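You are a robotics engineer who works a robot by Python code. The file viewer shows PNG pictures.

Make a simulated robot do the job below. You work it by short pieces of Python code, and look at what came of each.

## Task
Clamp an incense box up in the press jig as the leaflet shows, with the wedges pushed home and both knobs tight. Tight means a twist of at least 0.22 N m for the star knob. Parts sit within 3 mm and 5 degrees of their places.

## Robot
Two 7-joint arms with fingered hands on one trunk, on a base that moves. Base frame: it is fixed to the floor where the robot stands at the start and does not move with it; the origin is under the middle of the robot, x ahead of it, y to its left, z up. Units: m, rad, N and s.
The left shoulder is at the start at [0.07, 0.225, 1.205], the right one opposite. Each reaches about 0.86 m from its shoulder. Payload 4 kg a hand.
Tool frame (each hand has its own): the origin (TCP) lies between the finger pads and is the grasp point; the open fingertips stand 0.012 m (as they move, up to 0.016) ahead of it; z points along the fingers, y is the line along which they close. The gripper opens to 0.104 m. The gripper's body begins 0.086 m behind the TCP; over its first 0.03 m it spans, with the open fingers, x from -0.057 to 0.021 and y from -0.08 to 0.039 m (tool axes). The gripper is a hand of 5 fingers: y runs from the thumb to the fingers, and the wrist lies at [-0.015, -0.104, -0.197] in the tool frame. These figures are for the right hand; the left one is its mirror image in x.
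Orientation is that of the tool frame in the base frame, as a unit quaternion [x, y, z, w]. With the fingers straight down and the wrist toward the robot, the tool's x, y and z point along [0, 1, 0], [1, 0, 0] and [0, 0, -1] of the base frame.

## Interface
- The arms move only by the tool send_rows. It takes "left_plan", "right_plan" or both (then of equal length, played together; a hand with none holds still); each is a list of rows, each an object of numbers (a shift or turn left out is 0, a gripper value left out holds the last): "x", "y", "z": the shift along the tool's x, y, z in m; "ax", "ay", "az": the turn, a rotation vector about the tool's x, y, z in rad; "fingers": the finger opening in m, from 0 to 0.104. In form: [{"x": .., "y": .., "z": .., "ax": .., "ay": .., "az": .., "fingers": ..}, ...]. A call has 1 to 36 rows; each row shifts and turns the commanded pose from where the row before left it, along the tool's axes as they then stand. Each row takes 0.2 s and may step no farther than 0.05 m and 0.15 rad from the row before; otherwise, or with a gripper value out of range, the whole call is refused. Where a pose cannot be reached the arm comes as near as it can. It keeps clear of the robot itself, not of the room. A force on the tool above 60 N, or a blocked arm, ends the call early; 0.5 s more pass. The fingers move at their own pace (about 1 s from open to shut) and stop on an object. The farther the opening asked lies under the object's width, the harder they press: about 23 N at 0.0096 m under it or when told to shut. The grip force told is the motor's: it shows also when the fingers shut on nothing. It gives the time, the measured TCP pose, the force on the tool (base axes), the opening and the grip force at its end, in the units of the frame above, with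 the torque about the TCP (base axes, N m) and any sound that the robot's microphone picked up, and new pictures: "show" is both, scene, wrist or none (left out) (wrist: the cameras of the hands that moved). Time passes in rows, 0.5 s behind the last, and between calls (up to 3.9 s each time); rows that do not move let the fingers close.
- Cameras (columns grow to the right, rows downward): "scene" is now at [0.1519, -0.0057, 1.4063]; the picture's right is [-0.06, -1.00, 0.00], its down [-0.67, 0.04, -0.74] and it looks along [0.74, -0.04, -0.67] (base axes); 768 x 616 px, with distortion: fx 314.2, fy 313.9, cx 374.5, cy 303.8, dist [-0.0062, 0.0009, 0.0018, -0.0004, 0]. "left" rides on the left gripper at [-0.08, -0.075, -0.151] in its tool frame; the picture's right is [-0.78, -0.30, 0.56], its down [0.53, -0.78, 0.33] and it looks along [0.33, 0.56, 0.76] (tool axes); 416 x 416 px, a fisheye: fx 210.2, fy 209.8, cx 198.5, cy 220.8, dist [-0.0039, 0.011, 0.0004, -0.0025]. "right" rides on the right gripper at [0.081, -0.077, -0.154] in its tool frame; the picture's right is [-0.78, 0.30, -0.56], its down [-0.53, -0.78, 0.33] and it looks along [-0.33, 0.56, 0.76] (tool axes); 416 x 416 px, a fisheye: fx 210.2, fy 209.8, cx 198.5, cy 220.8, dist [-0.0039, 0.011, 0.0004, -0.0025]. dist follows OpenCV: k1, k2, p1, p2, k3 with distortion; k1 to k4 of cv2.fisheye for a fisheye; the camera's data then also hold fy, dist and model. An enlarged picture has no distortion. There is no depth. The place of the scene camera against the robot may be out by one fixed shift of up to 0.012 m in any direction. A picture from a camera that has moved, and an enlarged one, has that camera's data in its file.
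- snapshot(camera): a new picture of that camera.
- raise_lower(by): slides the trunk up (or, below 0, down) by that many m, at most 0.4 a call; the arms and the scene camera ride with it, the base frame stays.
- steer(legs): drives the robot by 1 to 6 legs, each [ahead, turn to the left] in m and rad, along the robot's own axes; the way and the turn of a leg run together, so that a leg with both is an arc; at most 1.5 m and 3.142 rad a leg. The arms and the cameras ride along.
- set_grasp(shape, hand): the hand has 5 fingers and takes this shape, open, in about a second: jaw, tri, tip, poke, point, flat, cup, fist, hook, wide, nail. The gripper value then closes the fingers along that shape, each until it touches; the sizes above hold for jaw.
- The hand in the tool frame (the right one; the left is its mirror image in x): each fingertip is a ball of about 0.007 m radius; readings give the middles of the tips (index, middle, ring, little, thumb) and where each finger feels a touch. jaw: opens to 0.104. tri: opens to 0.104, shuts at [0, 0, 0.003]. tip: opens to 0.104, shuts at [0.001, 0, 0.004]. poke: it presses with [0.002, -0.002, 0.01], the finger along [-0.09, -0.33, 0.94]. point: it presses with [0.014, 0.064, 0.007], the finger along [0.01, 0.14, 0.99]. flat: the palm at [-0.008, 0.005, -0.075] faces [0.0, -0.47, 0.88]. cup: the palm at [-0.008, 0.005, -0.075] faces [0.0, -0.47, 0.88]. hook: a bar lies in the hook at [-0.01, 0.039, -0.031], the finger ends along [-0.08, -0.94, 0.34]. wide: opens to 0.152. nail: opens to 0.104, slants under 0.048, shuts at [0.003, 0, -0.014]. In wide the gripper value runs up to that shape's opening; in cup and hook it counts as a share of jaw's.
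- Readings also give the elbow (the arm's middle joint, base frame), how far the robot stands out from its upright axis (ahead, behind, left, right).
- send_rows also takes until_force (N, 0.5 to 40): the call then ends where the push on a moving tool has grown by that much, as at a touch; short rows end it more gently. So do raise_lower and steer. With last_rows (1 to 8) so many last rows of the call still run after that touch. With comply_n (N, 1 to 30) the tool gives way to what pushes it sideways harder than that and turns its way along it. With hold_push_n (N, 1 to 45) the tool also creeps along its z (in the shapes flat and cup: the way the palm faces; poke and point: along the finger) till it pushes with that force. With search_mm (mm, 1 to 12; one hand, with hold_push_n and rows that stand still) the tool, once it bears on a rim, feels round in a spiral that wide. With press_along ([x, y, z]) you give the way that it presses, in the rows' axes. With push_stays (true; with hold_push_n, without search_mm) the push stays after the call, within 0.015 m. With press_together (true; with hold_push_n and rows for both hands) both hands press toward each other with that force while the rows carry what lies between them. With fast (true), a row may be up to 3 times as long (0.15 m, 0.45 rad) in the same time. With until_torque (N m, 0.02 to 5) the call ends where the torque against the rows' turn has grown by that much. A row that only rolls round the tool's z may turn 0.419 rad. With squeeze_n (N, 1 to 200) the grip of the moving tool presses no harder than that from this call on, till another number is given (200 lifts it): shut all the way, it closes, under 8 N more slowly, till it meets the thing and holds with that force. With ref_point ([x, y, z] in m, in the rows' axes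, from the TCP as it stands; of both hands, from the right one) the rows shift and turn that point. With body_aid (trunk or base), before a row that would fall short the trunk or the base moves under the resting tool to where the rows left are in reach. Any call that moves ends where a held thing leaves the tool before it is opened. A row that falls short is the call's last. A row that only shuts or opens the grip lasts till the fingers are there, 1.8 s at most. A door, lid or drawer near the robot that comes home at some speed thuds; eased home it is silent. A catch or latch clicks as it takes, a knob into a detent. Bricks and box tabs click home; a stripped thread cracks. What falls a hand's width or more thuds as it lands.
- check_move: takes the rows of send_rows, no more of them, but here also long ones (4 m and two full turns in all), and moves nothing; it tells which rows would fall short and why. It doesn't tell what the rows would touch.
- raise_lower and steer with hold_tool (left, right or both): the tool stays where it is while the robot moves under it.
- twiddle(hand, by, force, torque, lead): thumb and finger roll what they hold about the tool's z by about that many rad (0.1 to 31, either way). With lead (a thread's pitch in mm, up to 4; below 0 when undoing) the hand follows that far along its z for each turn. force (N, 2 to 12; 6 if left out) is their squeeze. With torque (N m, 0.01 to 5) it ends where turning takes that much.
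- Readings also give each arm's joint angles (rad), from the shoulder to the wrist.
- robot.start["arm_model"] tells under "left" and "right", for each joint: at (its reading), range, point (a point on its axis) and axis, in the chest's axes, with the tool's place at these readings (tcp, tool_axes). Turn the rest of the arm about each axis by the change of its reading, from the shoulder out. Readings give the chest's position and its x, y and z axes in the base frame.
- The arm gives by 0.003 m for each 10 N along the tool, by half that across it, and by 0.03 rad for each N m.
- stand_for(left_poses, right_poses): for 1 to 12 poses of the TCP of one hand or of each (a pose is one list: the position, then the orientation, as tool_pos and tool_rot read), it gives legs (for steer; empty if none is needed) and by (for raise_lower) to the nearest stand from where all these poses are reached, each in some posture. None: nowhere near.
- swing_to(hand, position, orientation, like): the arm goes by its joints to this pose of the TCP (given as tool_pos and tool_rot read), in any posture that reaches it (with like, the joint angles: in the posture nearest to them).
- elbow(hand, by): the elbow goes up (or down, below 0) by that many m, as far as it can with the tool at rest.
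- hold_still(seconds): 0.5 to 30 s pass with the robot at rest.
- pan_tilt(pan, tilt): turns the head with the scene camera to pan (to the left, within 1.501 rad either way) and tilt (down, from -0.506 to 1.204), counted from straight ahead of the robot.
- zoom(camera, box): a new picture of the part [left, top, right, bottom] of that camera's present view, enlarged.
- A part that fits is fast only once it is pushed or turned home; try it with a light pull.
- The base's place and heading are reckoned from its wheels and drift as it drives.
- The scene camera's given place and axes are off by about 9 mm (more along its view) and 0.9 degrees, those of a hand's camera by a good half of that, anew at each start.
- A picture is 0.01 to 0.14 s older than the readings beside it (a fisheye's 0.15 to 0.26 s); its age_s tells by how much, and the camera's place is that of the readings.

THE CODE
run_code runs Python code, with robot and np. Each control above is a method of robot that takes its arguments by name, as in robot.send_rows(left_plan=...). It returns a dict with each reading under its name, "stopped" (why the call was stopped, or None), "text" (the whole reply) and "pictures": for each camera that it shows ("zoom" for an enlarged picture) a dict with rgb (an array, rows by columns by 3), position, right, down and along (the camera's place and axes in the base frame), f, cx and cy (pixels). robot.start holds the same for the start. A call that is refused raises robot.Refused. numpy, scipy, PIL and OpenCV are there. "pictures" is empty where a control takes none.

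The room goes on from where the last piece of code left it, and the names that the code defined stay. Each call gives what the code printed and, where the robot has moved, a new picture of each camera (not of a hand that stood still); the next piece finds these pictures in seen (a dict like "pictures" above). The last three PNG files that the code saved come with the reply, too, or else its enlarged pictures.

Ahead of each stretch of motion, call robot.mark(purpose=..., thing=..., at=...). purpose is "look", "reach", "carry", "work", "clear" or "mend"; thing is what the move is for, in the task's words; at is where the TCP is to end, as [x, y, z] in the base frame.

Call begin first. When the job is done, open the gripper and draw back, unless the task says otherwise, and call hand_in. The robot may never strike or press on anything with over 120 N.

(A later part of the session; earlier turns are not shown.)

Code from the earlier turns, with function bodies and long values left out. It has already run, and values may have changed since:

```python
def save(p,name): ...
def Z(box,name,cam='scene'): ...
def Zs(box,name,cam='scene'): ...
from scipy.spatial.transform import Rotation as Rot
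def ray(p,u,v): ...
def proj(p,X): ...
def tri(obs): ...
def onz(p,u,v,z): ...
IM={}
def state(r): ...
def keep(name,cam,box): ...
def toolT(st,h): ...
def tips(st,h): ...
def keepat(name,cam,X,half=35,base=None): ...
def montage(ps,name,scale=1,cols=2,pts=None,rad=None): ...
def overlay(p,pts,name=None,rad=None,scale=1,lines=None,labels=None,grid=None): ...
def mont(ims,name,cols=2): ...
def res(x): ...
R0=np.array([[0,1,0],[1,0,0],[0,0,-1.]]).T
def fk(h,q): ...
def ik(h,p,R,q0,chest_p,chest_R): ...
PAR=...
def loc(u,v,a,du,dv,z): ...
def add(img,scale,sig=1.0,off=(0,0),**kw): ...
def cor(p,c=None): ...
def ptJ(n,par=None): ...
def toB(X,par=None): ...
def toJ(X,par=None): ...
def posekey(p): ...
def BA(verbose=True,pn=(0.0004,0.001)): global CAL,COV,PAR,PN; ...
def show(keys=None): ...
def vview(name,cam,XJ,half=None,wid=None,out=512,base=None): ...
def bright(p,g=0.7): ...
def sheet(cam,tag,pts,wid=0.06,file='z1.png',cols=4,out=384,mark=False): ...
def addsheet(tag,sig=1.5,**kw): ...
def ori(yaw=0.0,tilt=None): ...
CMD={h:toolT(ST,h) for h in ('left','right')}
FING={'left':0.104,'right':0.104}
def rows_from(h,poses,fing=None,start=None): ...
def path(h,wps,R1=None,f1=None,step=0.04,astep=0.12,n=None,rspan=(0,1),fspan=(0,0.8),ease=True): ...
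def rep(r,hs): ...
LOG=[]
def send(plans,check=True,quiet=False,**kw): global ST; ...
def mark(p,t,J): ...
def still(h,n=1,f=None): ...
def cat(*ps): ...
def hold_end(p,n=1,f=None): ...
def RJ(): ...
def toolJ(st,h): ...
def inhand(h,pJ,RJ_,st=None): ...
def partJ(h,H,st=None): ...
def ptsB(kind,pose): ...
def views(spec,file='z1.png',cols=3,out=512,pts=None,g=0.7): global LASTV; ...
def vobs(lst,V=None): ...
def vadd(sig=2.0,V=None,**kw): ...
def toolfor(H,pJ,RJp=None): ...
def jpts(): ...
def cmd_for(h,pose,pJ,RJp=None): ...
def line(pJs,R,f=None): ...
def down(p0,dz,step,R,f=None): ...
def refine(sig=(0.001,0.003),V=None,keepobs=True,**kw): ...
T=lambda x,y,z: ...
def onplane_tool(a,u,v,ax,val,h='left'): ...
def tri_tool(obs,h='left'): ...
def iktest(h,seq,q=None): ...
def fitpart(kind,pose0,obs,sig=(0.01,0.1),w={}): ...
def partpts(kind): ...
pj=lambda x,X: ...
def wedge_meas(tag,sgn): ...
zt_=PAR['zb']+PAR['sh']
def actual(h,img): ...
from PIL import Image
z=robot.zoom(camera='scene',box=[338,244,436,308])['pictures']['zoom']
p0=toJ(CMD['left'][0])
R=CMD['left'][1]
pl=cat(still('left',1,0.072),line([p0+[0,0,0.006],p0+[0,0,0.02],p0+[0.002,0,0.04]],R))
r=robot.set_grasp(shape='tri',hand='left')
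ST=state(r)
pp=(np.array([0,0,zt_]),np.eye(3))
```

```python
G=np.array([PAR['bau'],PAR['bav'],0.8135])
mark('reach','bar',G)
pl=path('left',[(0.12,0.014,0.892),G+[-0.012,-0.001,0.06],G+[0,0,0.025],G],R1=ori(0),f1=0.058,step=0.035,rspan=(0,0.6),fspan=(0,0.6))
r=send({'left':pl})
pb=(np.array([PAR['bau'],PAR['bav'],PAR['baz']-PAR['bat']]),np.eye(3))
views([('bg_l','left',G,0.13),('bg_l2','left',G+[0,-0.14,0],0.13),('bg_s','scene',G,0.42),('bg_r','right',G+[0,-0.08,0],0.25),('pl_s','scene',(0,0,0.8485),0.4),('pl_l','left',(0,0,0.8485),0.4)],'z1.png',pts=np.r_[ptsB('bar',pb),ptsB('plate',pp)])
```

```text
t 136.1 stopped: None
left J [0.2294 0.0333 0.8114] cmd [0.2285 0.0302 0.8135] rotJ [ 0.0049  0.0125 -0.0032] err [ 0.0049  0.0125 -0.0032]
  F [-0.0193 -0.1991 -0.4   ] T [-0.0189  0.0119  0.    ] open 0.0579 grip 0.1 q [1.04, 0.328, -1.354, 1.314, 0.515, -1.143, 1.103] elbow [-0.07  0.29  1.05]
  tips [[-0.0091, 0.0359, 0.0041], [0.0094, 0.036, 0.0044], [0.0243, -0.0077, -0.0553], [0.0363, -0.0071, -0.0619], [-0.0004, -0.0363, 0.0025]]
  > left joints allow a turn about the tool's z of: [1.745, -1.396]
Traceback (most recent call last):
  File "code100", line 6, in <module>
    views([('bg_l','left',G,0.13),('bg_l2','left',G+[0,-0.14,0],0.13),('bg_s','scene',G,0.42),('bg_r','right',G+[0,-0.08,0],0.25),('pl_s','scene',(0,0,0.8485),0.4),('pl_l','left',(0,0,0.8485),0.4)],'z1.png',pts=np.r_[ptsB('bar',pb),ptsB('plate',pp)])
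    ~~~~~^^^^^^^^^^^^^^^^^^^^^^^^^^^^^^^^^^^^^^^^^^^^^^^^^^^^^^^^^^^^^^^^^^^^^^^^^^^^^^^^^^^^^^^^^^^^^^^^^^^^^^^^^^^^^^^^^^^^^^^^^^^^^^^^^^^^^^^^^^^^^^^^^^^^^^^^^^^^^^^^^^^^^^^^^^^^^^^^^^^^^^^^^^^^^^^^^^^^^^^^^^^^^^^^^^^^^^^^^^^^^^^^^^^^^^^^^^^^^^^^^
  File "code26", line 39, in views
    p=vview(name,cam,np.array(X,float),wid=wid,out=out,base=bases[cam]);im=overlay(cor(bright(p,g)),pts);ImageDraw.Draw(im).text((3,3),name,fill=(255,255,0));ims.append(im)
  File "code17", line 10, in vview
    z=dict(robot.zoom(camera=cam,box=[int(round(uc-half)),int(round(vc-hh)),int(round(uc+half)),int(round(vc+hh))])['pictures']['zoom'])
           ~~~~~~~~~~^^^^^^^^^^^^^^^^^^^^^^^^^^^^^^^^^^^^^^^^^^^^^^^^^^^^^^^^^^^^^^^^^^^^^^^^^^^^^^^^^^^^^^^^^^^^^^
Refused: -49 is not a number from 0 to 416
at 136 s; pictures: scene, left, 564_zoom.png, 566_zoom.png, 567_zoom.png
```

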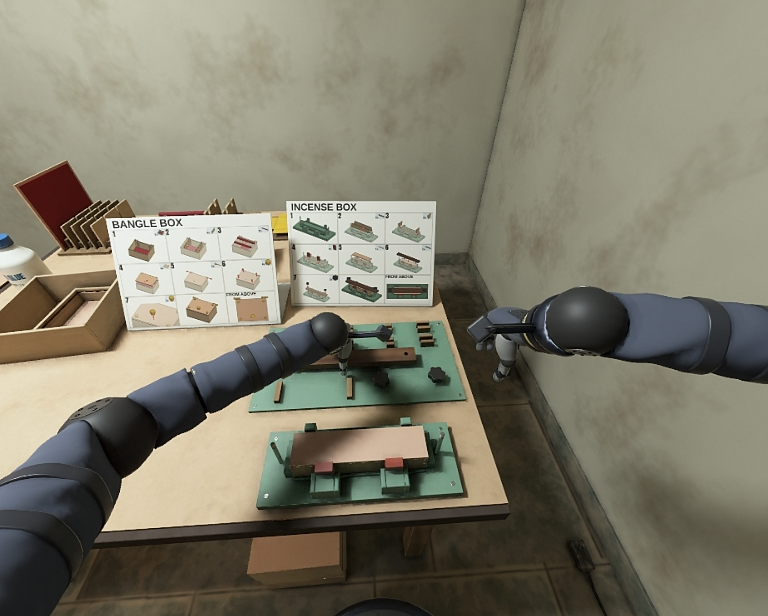

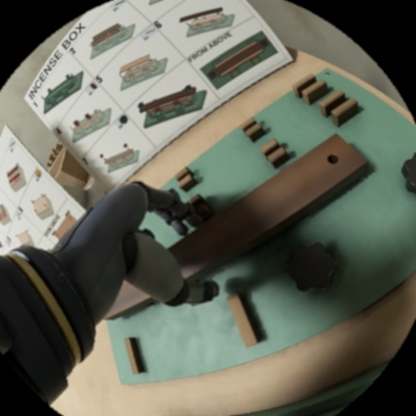

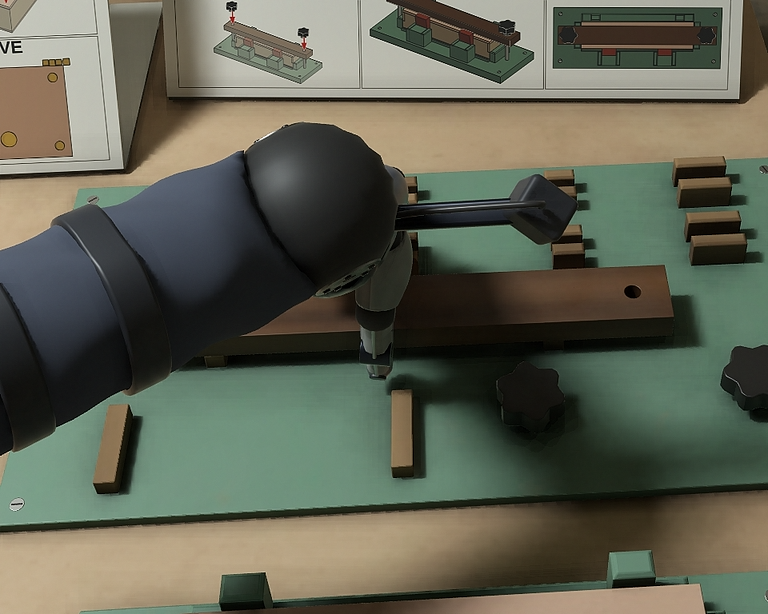

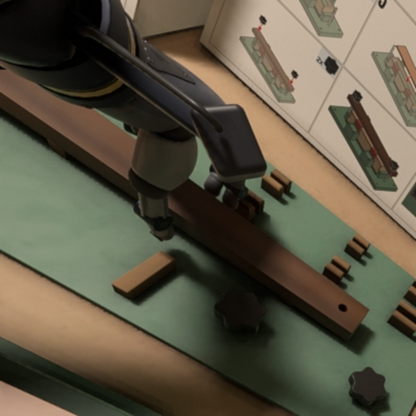

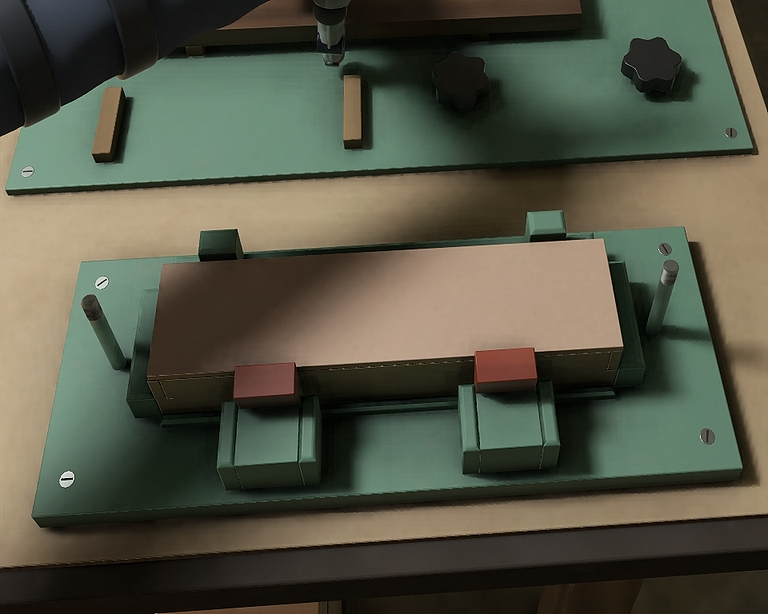

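```python
tp=tips(ST,'left');print(toJ(tp))
views([('bg_l','left',G,0.13),('bg_l2','left',G+[0,-0.14,0],0.13),('bg_s','scene',G,0.13),('bg_r','right',G+[0,-0.0,0],0.13),('bg_r2','right',G+[0,-0.14,0],0.13),('bg_s2','scene',G+[0,-0.14,0],0.13)],'z1.png',pts=np.r_[ptsB('bar',pb),tp[[0,1,4]]])
```

```text
[[0.2652 0.0241 0.8068]
 [0.2654 0.0426 0.8066]
 [0.2224 0.0573 0.8669]
 [0.2232 0.0693 0.8736]
 [0.193  0.033  0.8094]]
at 136 s; pictures: z1.png
```

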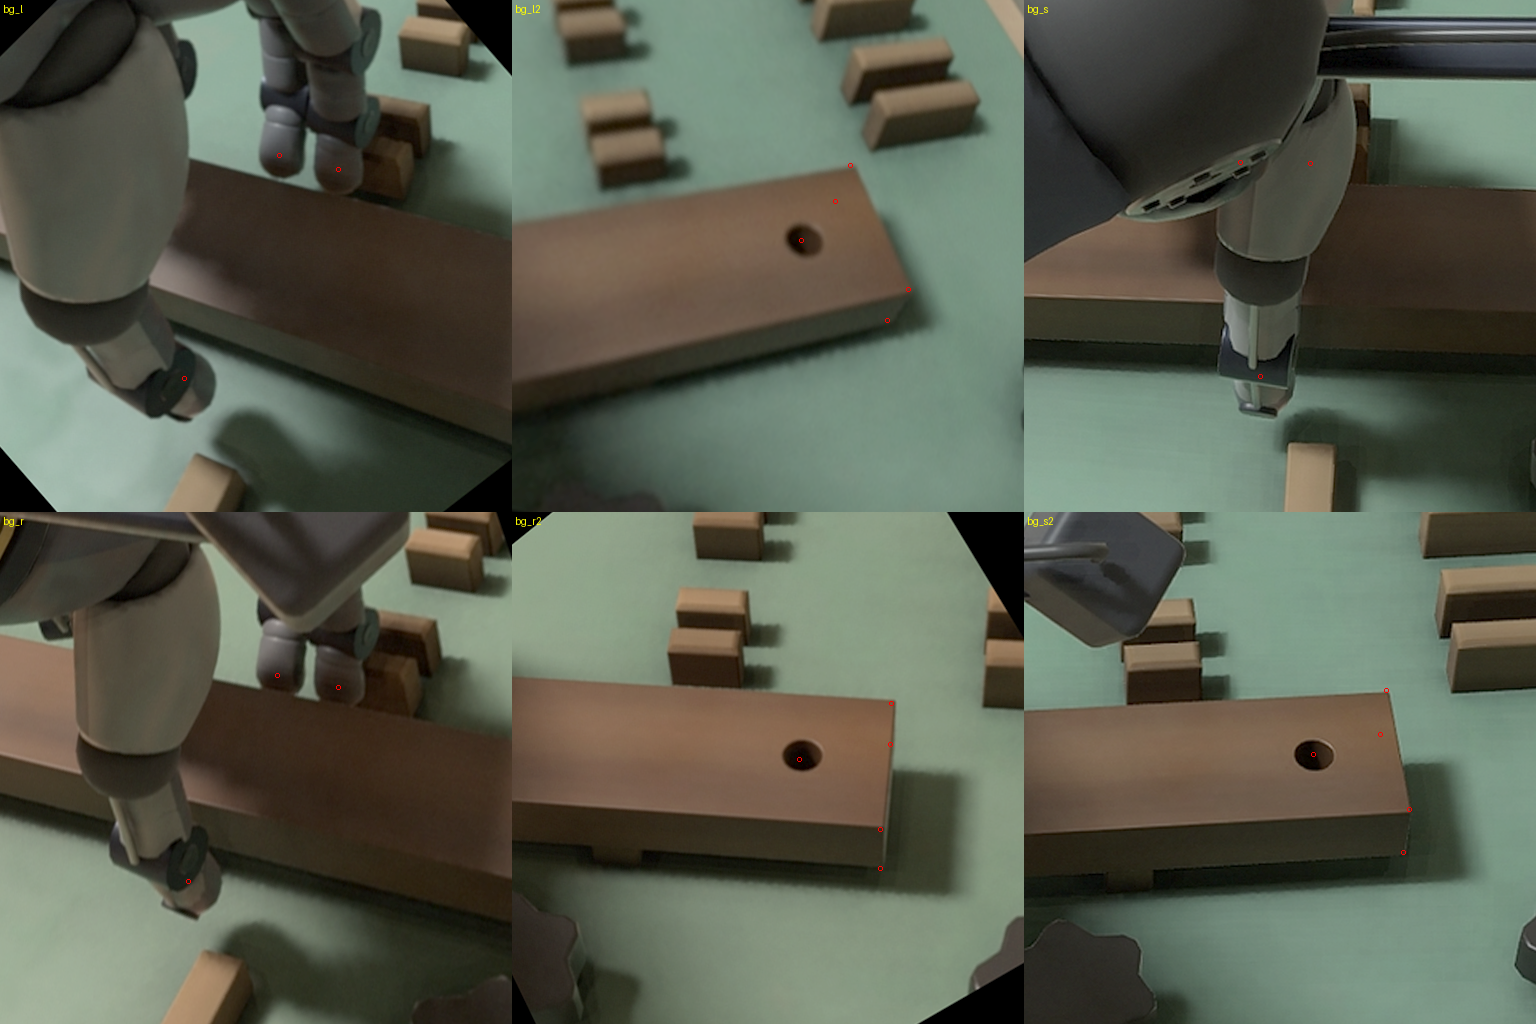

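```python
G2=G+[-0.0005,-0.002,0.0035];R=ori(0,tilt=[0,-0.03,0])
mark('reach','bar',G2)
pl=cat(line([G2],R,0.048),line([G2],R),line([G2],R,0.0))
r=send({'left':pl},squeeze_n=14)
print(r['left_touch'])
tp=tips(ST,'left');print(toJ(tp))
views([('bh_l','left',G,0.13),('bh_l2','left',G+[0,-0.14,0],0.13),('bh_s','scene',G,0.13),('bh_r','right',G+[0,-0.0,0],0.13),('bh_r2','right',G+[0,-0.14,0],0.13),('bh_s2','scene',G+[0,-0.14,0],0.13)],'z1.png',pts=np.r_[ptsB('bar',pb),tp[[0,1,4]]])
```

```text
t 138.4 stopped: None
left J [0.2286 0.029  0.8141] cmd [0.228  0.0282 0.817 ] rotJ [ 0.0046 -0.0229 -0.0018] err [ 0.0046  0.0071 -0.0018]
  F [0.3372 0.3692 1.3   ] T [ 0.0061 -0.0408  0.02  ] open 0.0366 grip 13.5 q [1.031, 0.335, -1.356, 1.346, 0.471, -1.145, 1.134] elbow [-0.07  0.29  1.05]
  tips [[-0.01, 0.0249, 0.0042], [0.0083, 0.0251, 0.0029], [0.0248, -0.0064, -0.0633], [0.0366, -0.0079, -0.0675], [0.0001, -0.0251, 0.0032]]
  > left_touch: [[-0.009, 0.0199, 0.0036], [0.0082, 0.0196, 0.0024], -, -, [0.0005, -0.0202, 0.0033]]
  > left joints allow a turn about the tool's z of: [1.745, -1.396]
[[-0.009, 0.0199, 0.0036], [0.0082, 0.0196, 0.0024], None, None, [0.0005, -0.0202, 0.0033]]
[[0.2535 0.019  0.8104]
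 [0.2537 0.0373 0.8118]
 [0.2208 0.0536 0.8773]
 [0.2192 0.0653 0.8816]
 [0.2035 0.0292 0.8103]]
at 138 s; pictures: scene, left, z1.png
```

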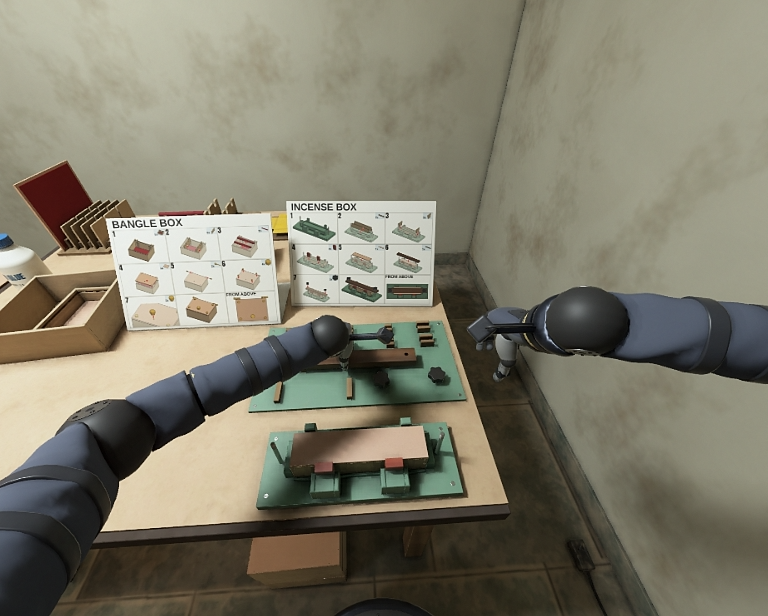

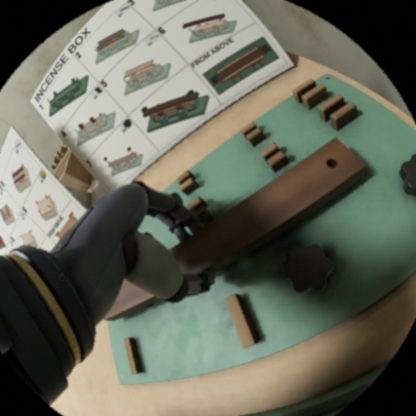

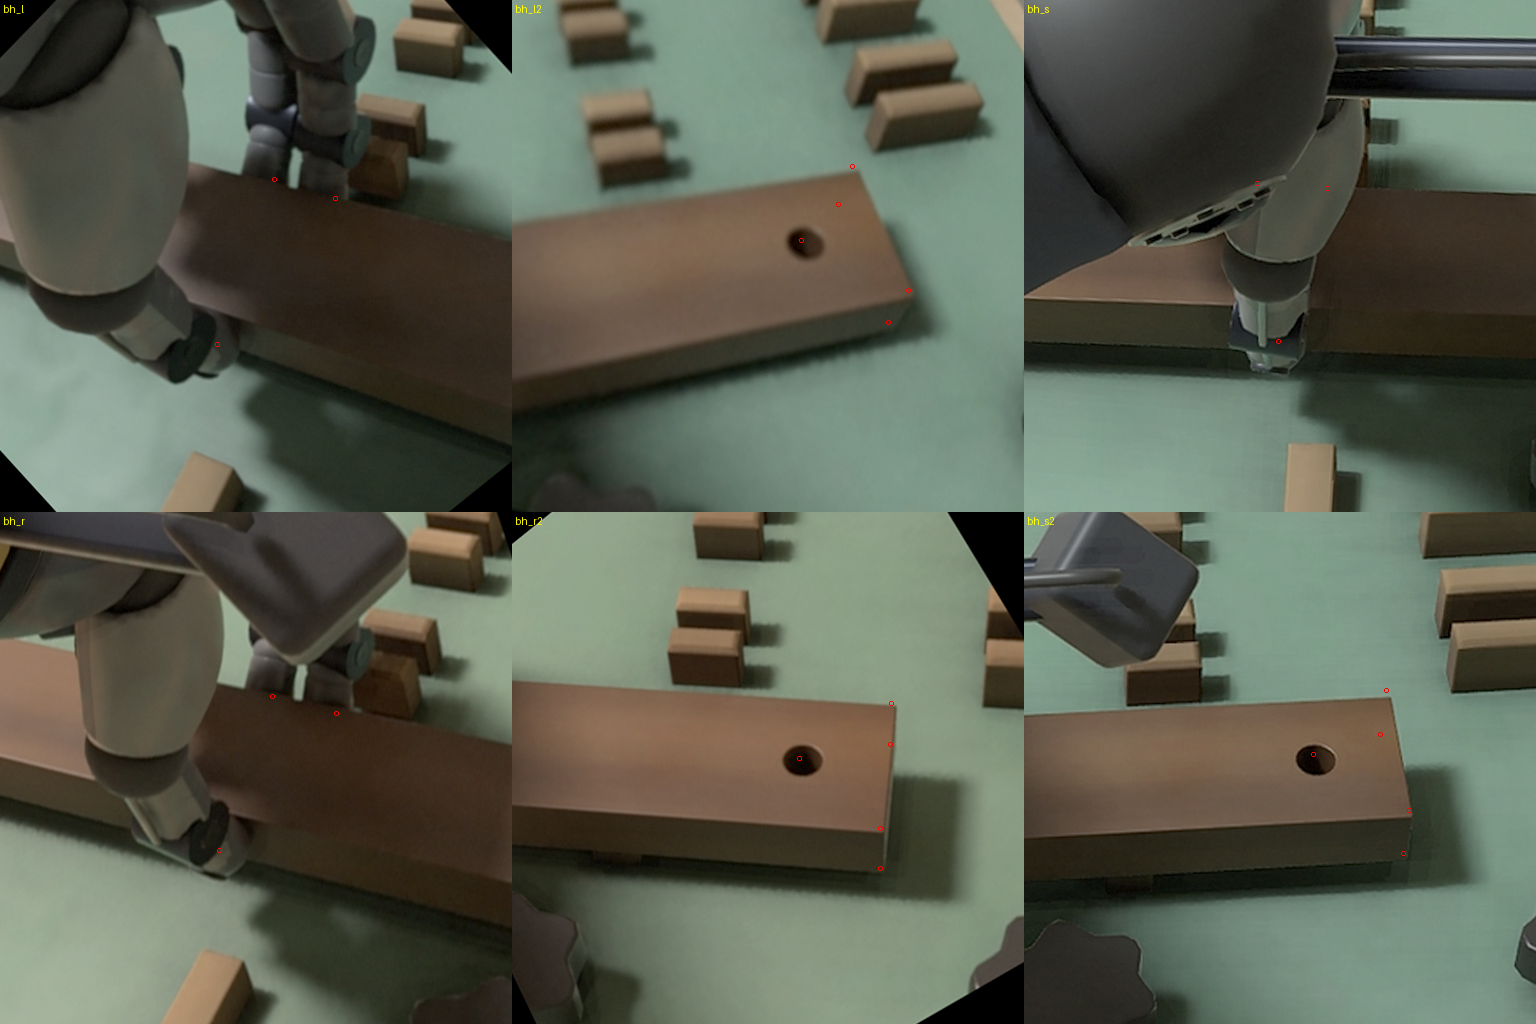

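```python
pb1=(pb[0]+[-0.001,0,0],Rot.from_rotvec([0,0,-0.003]).as_matrix())
Hb=inhand('left',*pb1)
tpJ,tR=toolfor(Hb,(0,0,0.8485))
mark('carry','bar',tpJ)
p0=toJ(CMD['left'][0])
pl=path('left',[p0+[0,0,0.025],p0+[-0.02,-0.004,0.07],(0.13,0.016,0.915)],step=0.025)
r=send({'left':pl})
pq=partJ('left',Hb);print(pq[0],Rot.from_matrix(pq[1]).as_rotvec())
c=pq[0]+[0,0,0.0176]
views([('bi_l','left',c+[0,-0.14,0],0.13),('bi_r','right',c+[0,-0.14,0],0.13),('bi_s','scene',c+[0,-0.14,0],0.13),('bi_l2','left',c+[0,0.14,0],0.13),('bi_r2','right',c+[0,0.1,0],0.2),('bi_s2','scene',c+[0,0.14,0],0.13)],'z1.png',pts=ptsB('bar',pq))
```

```text
t 140.7 stopped: None
left J [0.1321 0.0181 0.914 ] cmd [0.13  0.016 0.915] rotJ [ 0.0075 -0.0202 -0.0032] err [ 0.0076  0.0098 -0.0031]
  F [ 0.228   0.2793 -2.8   ] T [ 0.009  -0.0109  0.02  ] open 0.0366 grip 13.7 q [1.096, 0.454, -1.318, 1.866, 0.525, -1.543, 1.285] elbow [-0.07  0.33  1.07]
  tips [[-0.01, 0.0249, 0.0042], [0.0083, 0.0251, 0.0029], [0.0257, -0.0052, -0.0654], [0.0372, -0.0059, -0.07], [0.0001, -0.0251, 0.0032]]
  > left_touch: [[-0.0095, 0.0206, 0.0039], [0.008, 0.0201, 0.0027], -, -, [0.0002, -0.0207, 0.0031]]
  > left joints allow a turn about the tool's z of: [3.84, -1.92]
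[0.1309 0.0192 0.9002] [ 0.003   0.0027 -0.0043]
at 141 s; pictures: scene, left, z1.png
```

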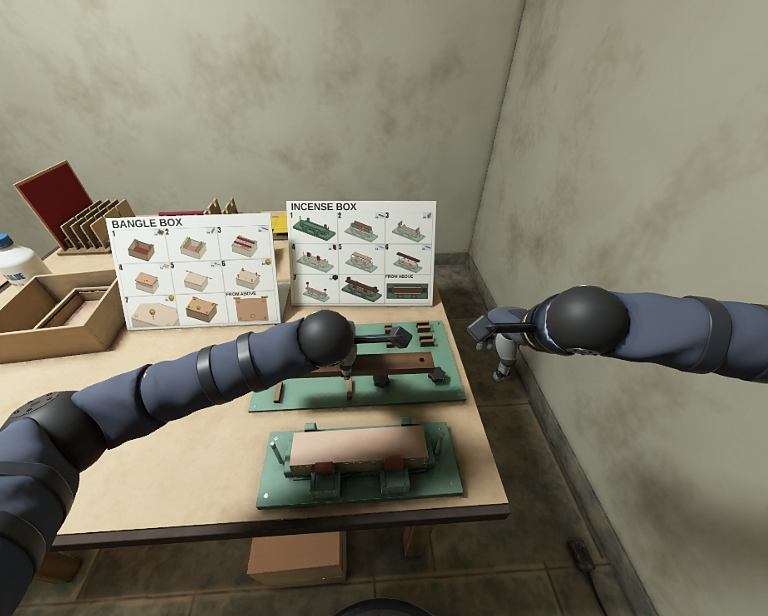

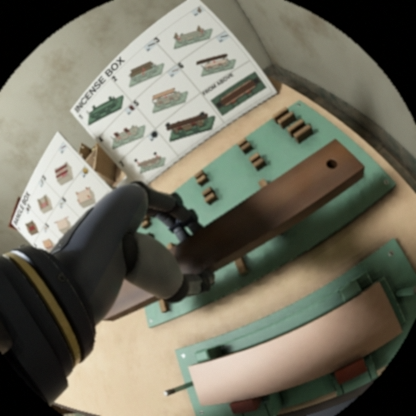

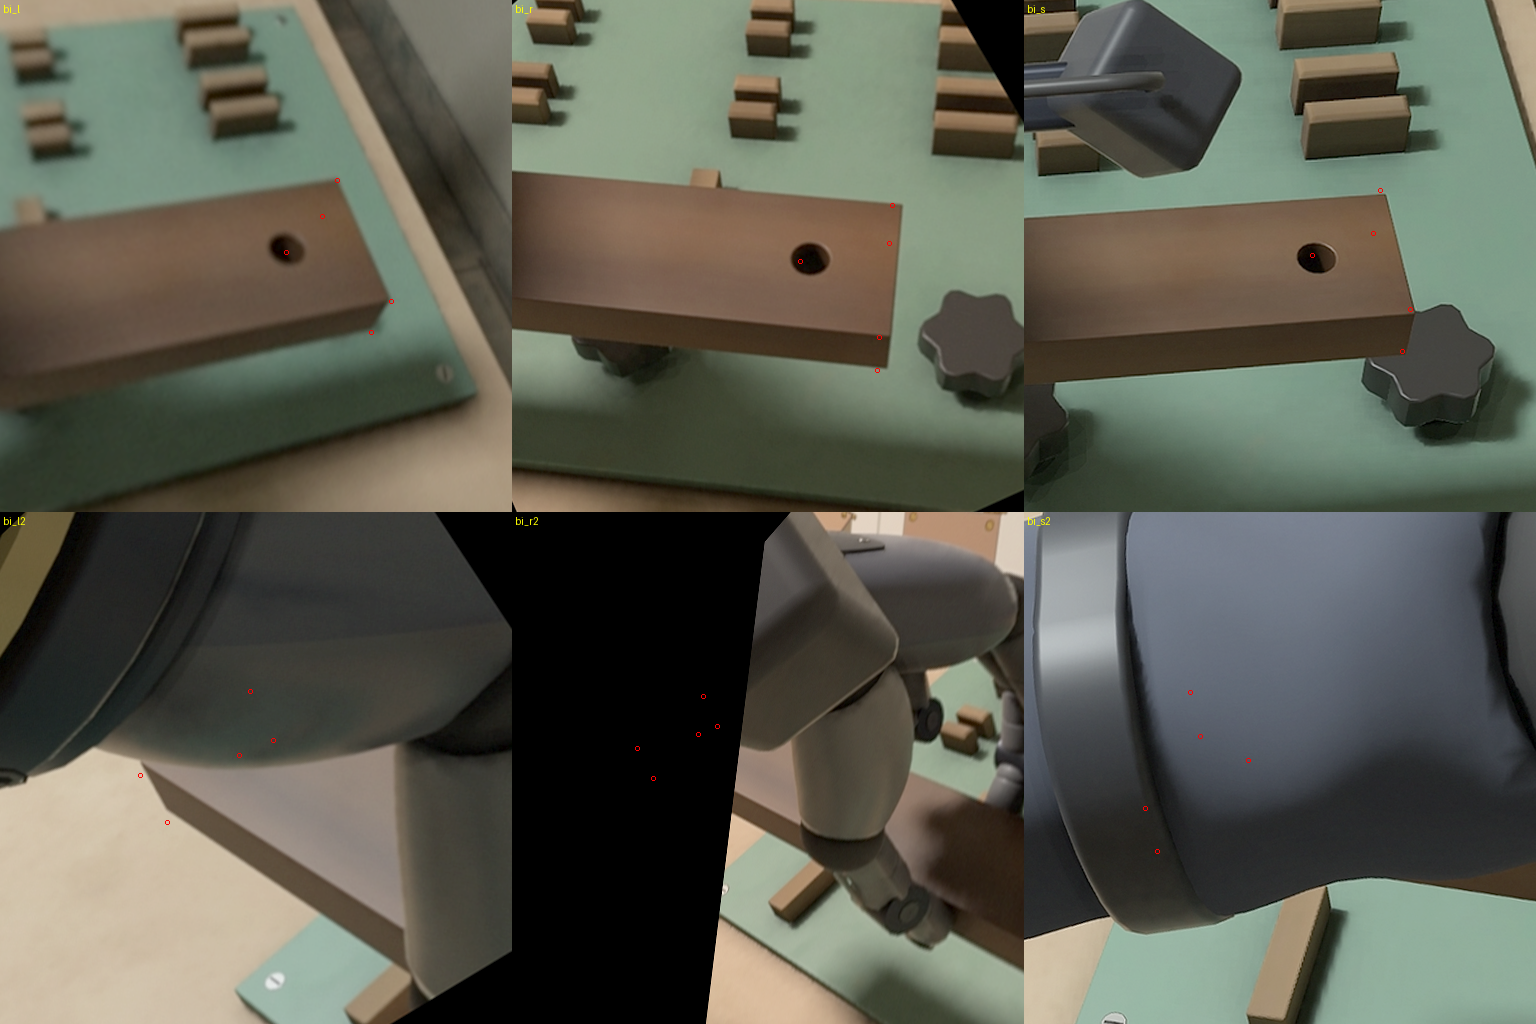

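```python
tp_,tR_=cmd_for('left',pq,(0,0,0.883))
pl=path('left',[(0.05,0.004,0.912),tp_],R1=tR_,step=0.025)
r=send({'left':pl})
pq=partJ('left',Hb);print(pq[0],Rot.from_matrix(pq[1]).as_rotvec())
c=pq[0]+[0,0,0.01]
P=np.r_[ptsB('bar',pq),jpts()]
views([('bj_l','left',c+[0,-0.15,-0.01],0.11),('bj_r','right',c+[0,-0.15,-0.01],0.09),('bj_s','scene',c+[0,-0.15,-0.01],0.11),('bj_l2','left',c+[-0.01,0.15,-0.01],0.11),('bj_l3','left',(-0.03,-0.13,0.81),0.2),('bj_s2','scene',c+[0,0.15,-0.01],0.13)],'z1.png',pts=P)
```

```text
t 142.7 stopped: None
left J [ 0.0004 -0.0012  0.8982] cmd [-0.001  -0.0032  0.8978] rotJ [ 0.0046 -0.0229  0.0066] err [0.0074 0.0098 0.0024]
  F [ 0.2473  0.4784 -2.2   ] T [ 0.009  -0.0109 -0.02  ] open 0.0366 grip 14.5 q [0.972, 0.419, -1.438, 2.222, 0.367, -1.836, 1.541] elbow [-0.09  0.32  1.04]
  tips [[-0.01, 0.0249, 0.0042], [0.0083, 0.0251, 0.0029], [0.0257, -0.0052, -0.0654], [0.0372, -0.0059, -0.07], [-0.0007, -0.0253, 0.0023]]
  > left_touch: [[-0.0081, 0.0206, 0.0039], [0.0073, 0.0204, 0.0029], -, -, [-0.0012, -0.0196, 0.002]]
  > left joints allow a turn about the tool's z of: [4.538, -1.222]
[-0.0007 -0.0001  0.8844] [-0.0001 -0.      0.0055]
at 143 s; pictures: scene, left, z1.png
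```

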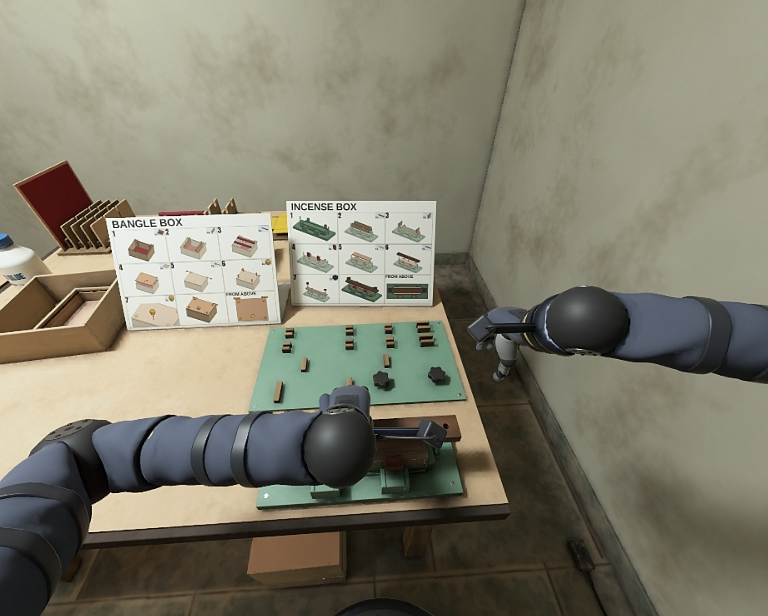

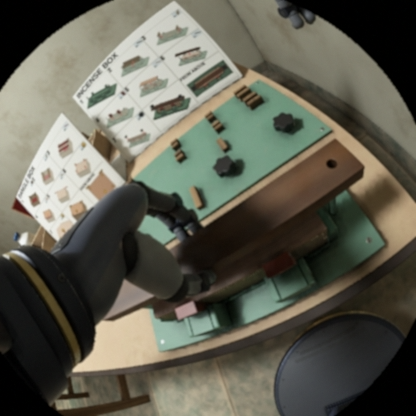

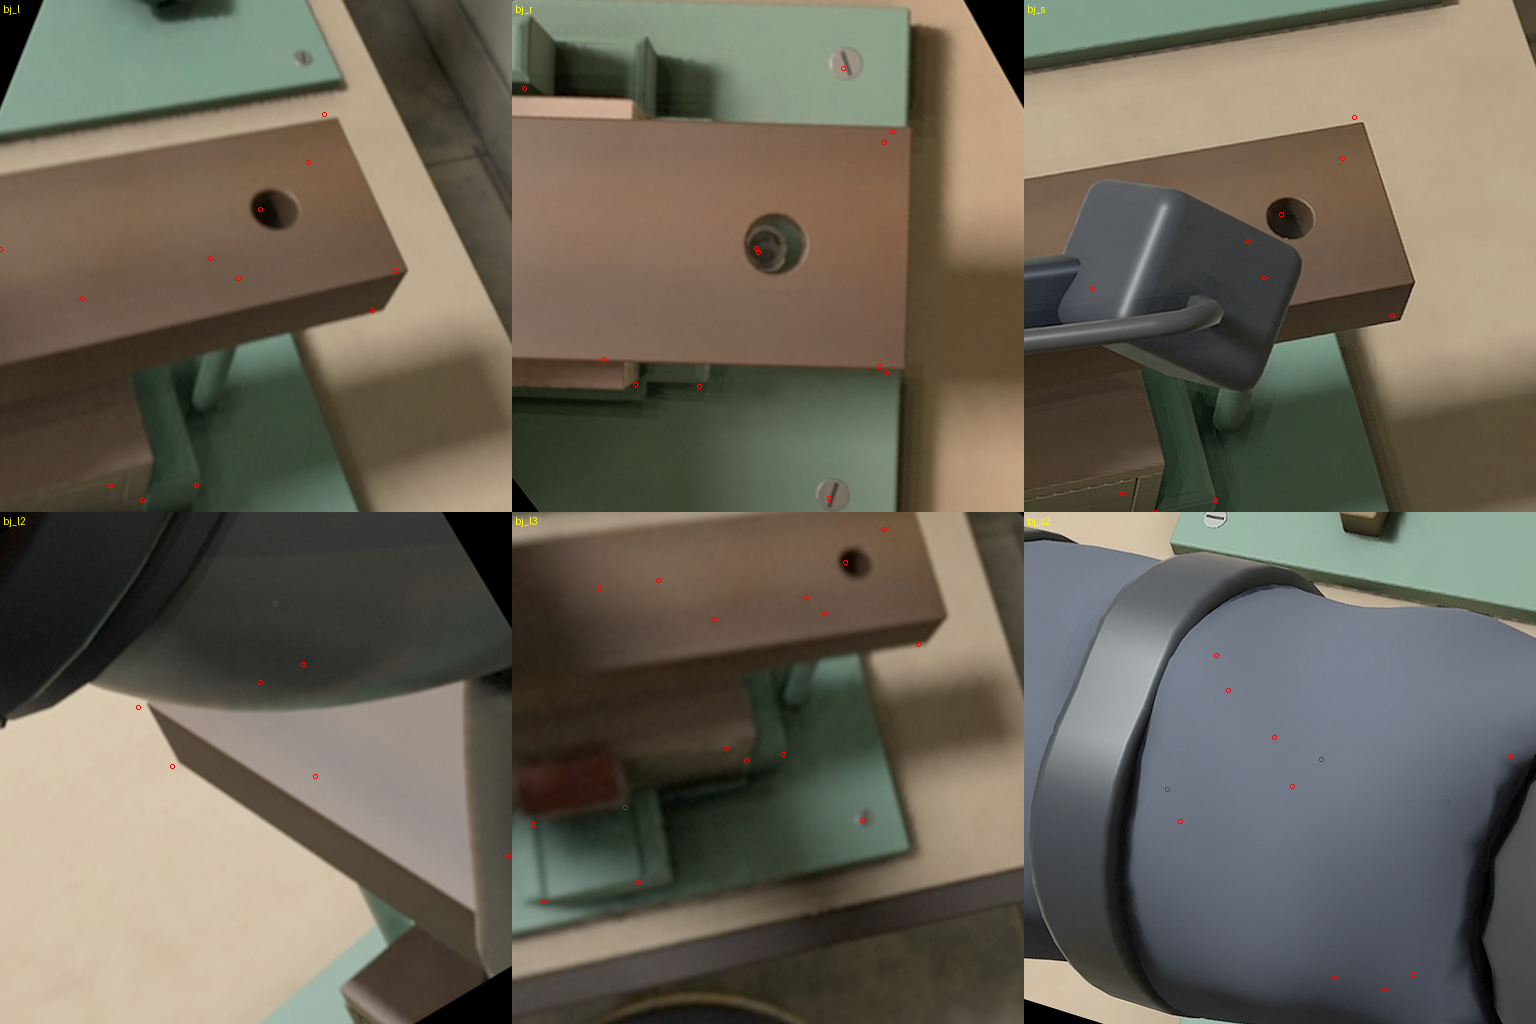

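```python
views([('bk_l1','left',ptJ('scFL'),0.06),('bk_l2','left',ptJ('scFR'),0.06),('bk_l3','left',ptJ('tsFR'),0.06),('bk_l4','left',c+[-0.01,0.16,0],0.07),
('bk_l5','left',c+[0,-0.155,0.005],0.07),('bk_r1','right',c+[0,-0.155,0.005],0.06),('bk_r2','right',ptJ('scFR'),0.04),('bk_r3','right',ptJ('scBR'),0.04),
('bk_s1','scene',c+[0,-0.155,0.005],0.07),('bk_s2','scene',ptJ('scFR'),0.06),('bk_s3','scene',ptJ('scFL'),0.06),('bk_r4','right',c+[0,-0.04,0.005],0.12)],'z1.png',cols=4,out=480,pts=None)
print(LASTV)
```

```text
(['bk_l1', 'bk_l2', 'bk_l3', 'bk_l4', 'bk_l5', 'bk_r1', 'bk_r2', 'bk_r3', 'bk_s1', 'bk_s2', 'bk_s3', 'bk_r4'], 4, 480)
at 143 s; pictures: z1.png
```

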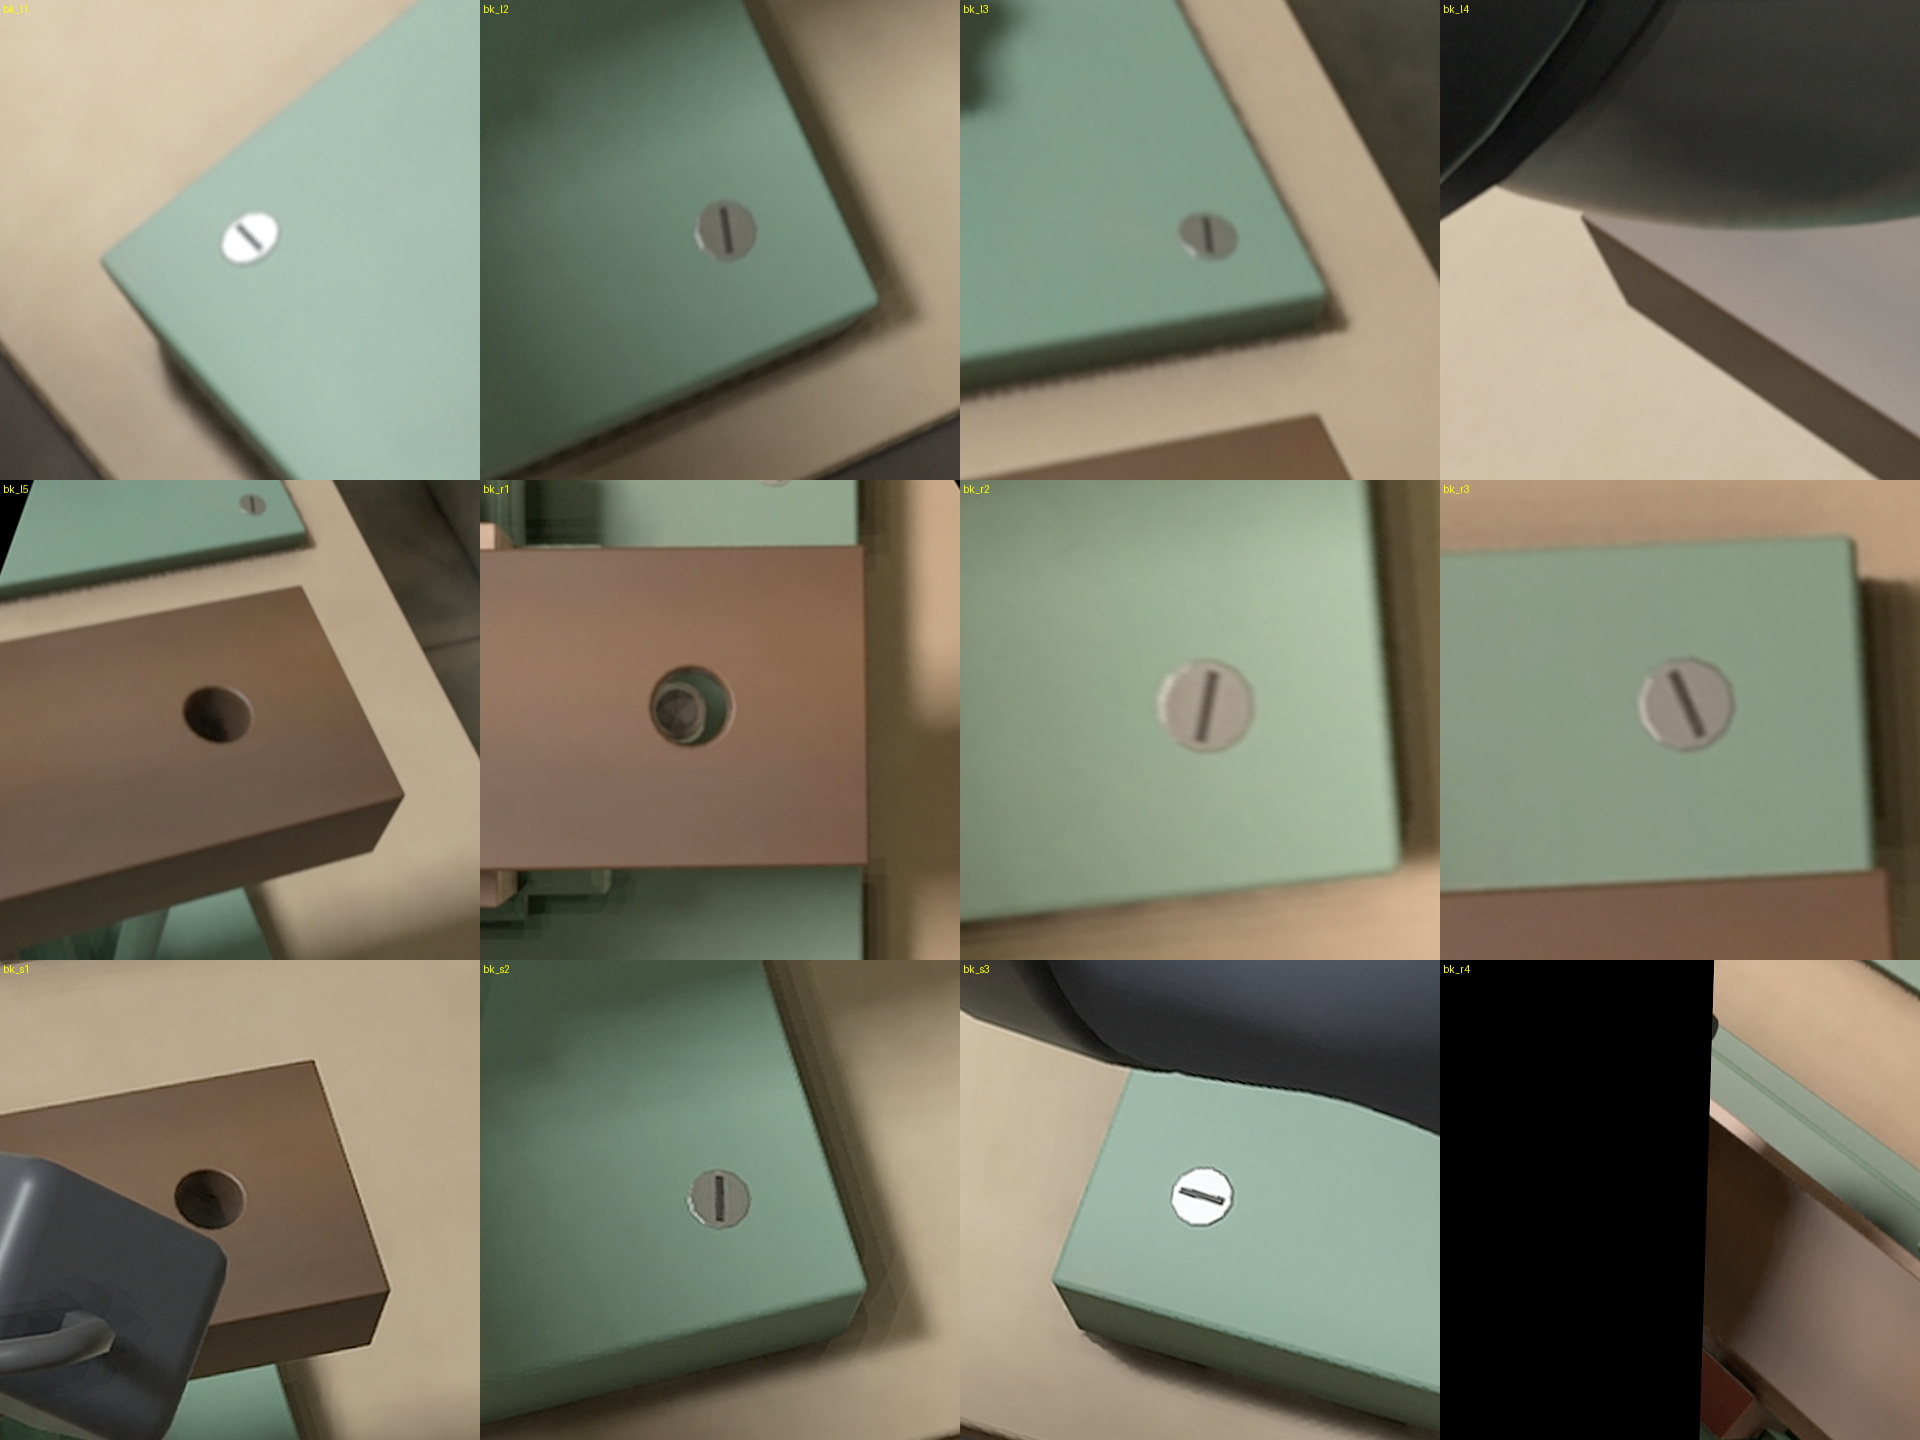

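```python
V=LASTV
refine(keepobs=False,scFL=(250,238),scFR=(726,230),tsFR=(1208,236),rodR=(679,711),scFR_=(1206,706),scBR=(1686,704),scFR__=(718,1199),scFL_=(1202,1196))
o=vobs([('FL',1582,215),('bL',1628,303),('BR',302,586),('FR',405,795),('bR',373,851),('hR',217,714),('BR',864,546),('FR',868,863),('hR',692,705),('BR',314,1060),('FR',390,1290),('bR',370,1344),('hR',210,1198)])
pf=fitpart('bar',pq,o)
L=partpts('bar')
for k in ('hL','hR'): print(k,pf[0]+pf[1]@(L[k]*[1,1,0]))
print('cam right',toJ(cor(IM['bk_r1'])['position']))
```

```text
cam right [-0.0007  0.0011 -0.     -0.001   0.0016  0.    ] res [-1.8  0.1  0.6 -0.3  0.8  0.3]
cam left [-0.0009  0.0009 -0.0001  0.0001 -0.0003  0.0013] res [ 0.1  0.2 -0.2  0.8 -0.1 -0.6]
cam scene [-0.0002 -0.      0.0004 -0.0003  0.0003  0.001 ] res [ 0.2 -0.1 -0.3  0. ]
part [-0.0009 -0.0023  0.8841] rot [0.0116 0.0063 0.0045] shift [-0.0002 -0.0022 -0.0002  0.0116  0.0064 -0.001 ] sd [0.0002 0.0002 0.0003 0.0021 0.0114 0.0011]
 res [-0.4 -0.4  0.5  0.4 -0.6 -0.3 -0.1 -0.4 -0.4  0.3  0.3  0.2  0.1  0.4  0.2 -0.   0.2  0.5  0.1 -0.1  0.2 -0.3  0.2 -0.1  0.2  0.2]
hL [-0.0016  0.146   0.8858]
hR [-0.0002 -0.1506  0.8824]
cam right [-0.006  -0.1523  1.1299]
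at 143 s; pictures: none, as the robot has not moved
```

```python
pf0=(pf[0],Rot.from_rotvec([0.0116,0.002,0.0045]).as_matrix())
tp_,tR_=cmd_for('left',pf0,(0,0,0.878))
Hb=inhand('left',*pf0)
r=send({'left':path('left',[tp_],R1=tR_,n=2)})
pq=partJ('left',Hb);print(pq[0],Rot.from_matrix(pq[1]).as_rotvec())
c=np.array([0,0,0.888])
SP=lambda s:[(s+'_l1','left',ptJ('scFL'),0.06),(s+'_l2','left',ptJ('scFR'),0.06),(s+'_l3','left',ptJ('tsFR'),0.06),(s+'_l4','left',c+[-0.01,0.16,0],0.07),
(s+'_l5','left',c+[0,-0.155,0.005],0.07),(s+'_r1','right',c+[0,-0.155,0.005],0.06),(s+'_s1','scene',c+[0,-0.155,0.005],0.07),(s+'_s2','scene',ptJ('scFR'),0.06)]
views(SP('bl'),'z1.png',cols=4,out=480,pts=None)
```

```text
t 143.6 stopped: None
left J [0.0014 0.0015 0.892 ] cmd [-0.0001 -0.0008  0.8917] rotJ [-0.0112 -0.0264 -0.0004] err [ 0.0034  0.0083 -0.0004]
  F [ 0.3468  0.4687 -1.6   ] T [ 0.0128  0.0289 -0.04  ] open 0.0366 grip 14.2 q [0.974, 0.442, -1.457, 2.224, 0.358, -1.796, 1.553] elbow [-0.09  0.32  1.04]
  tips [[-0.01, 0.0249, 0.0042], [0.0083, 0.0251, 0.0029], [0.0257, -0.0052, -0.0654], [0.0372, -0.0059, -0.07], [-0.0007, -0.0253, 0.0023]]
  > left_touch: [[-0.0088, 0.0195, 0.0037], [0.0083, 0.0195, 0.0026], -, -, [-0.0016, -0.02, 0.0026]]
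  > left joints allow a turn about the tool's z of: [4.538, -1.222]
[0.0001 0.0002 0.8779] [-0.0041 -0.0016 -0.0027]
at 144 s; pictures: scene, left, z1.png
```

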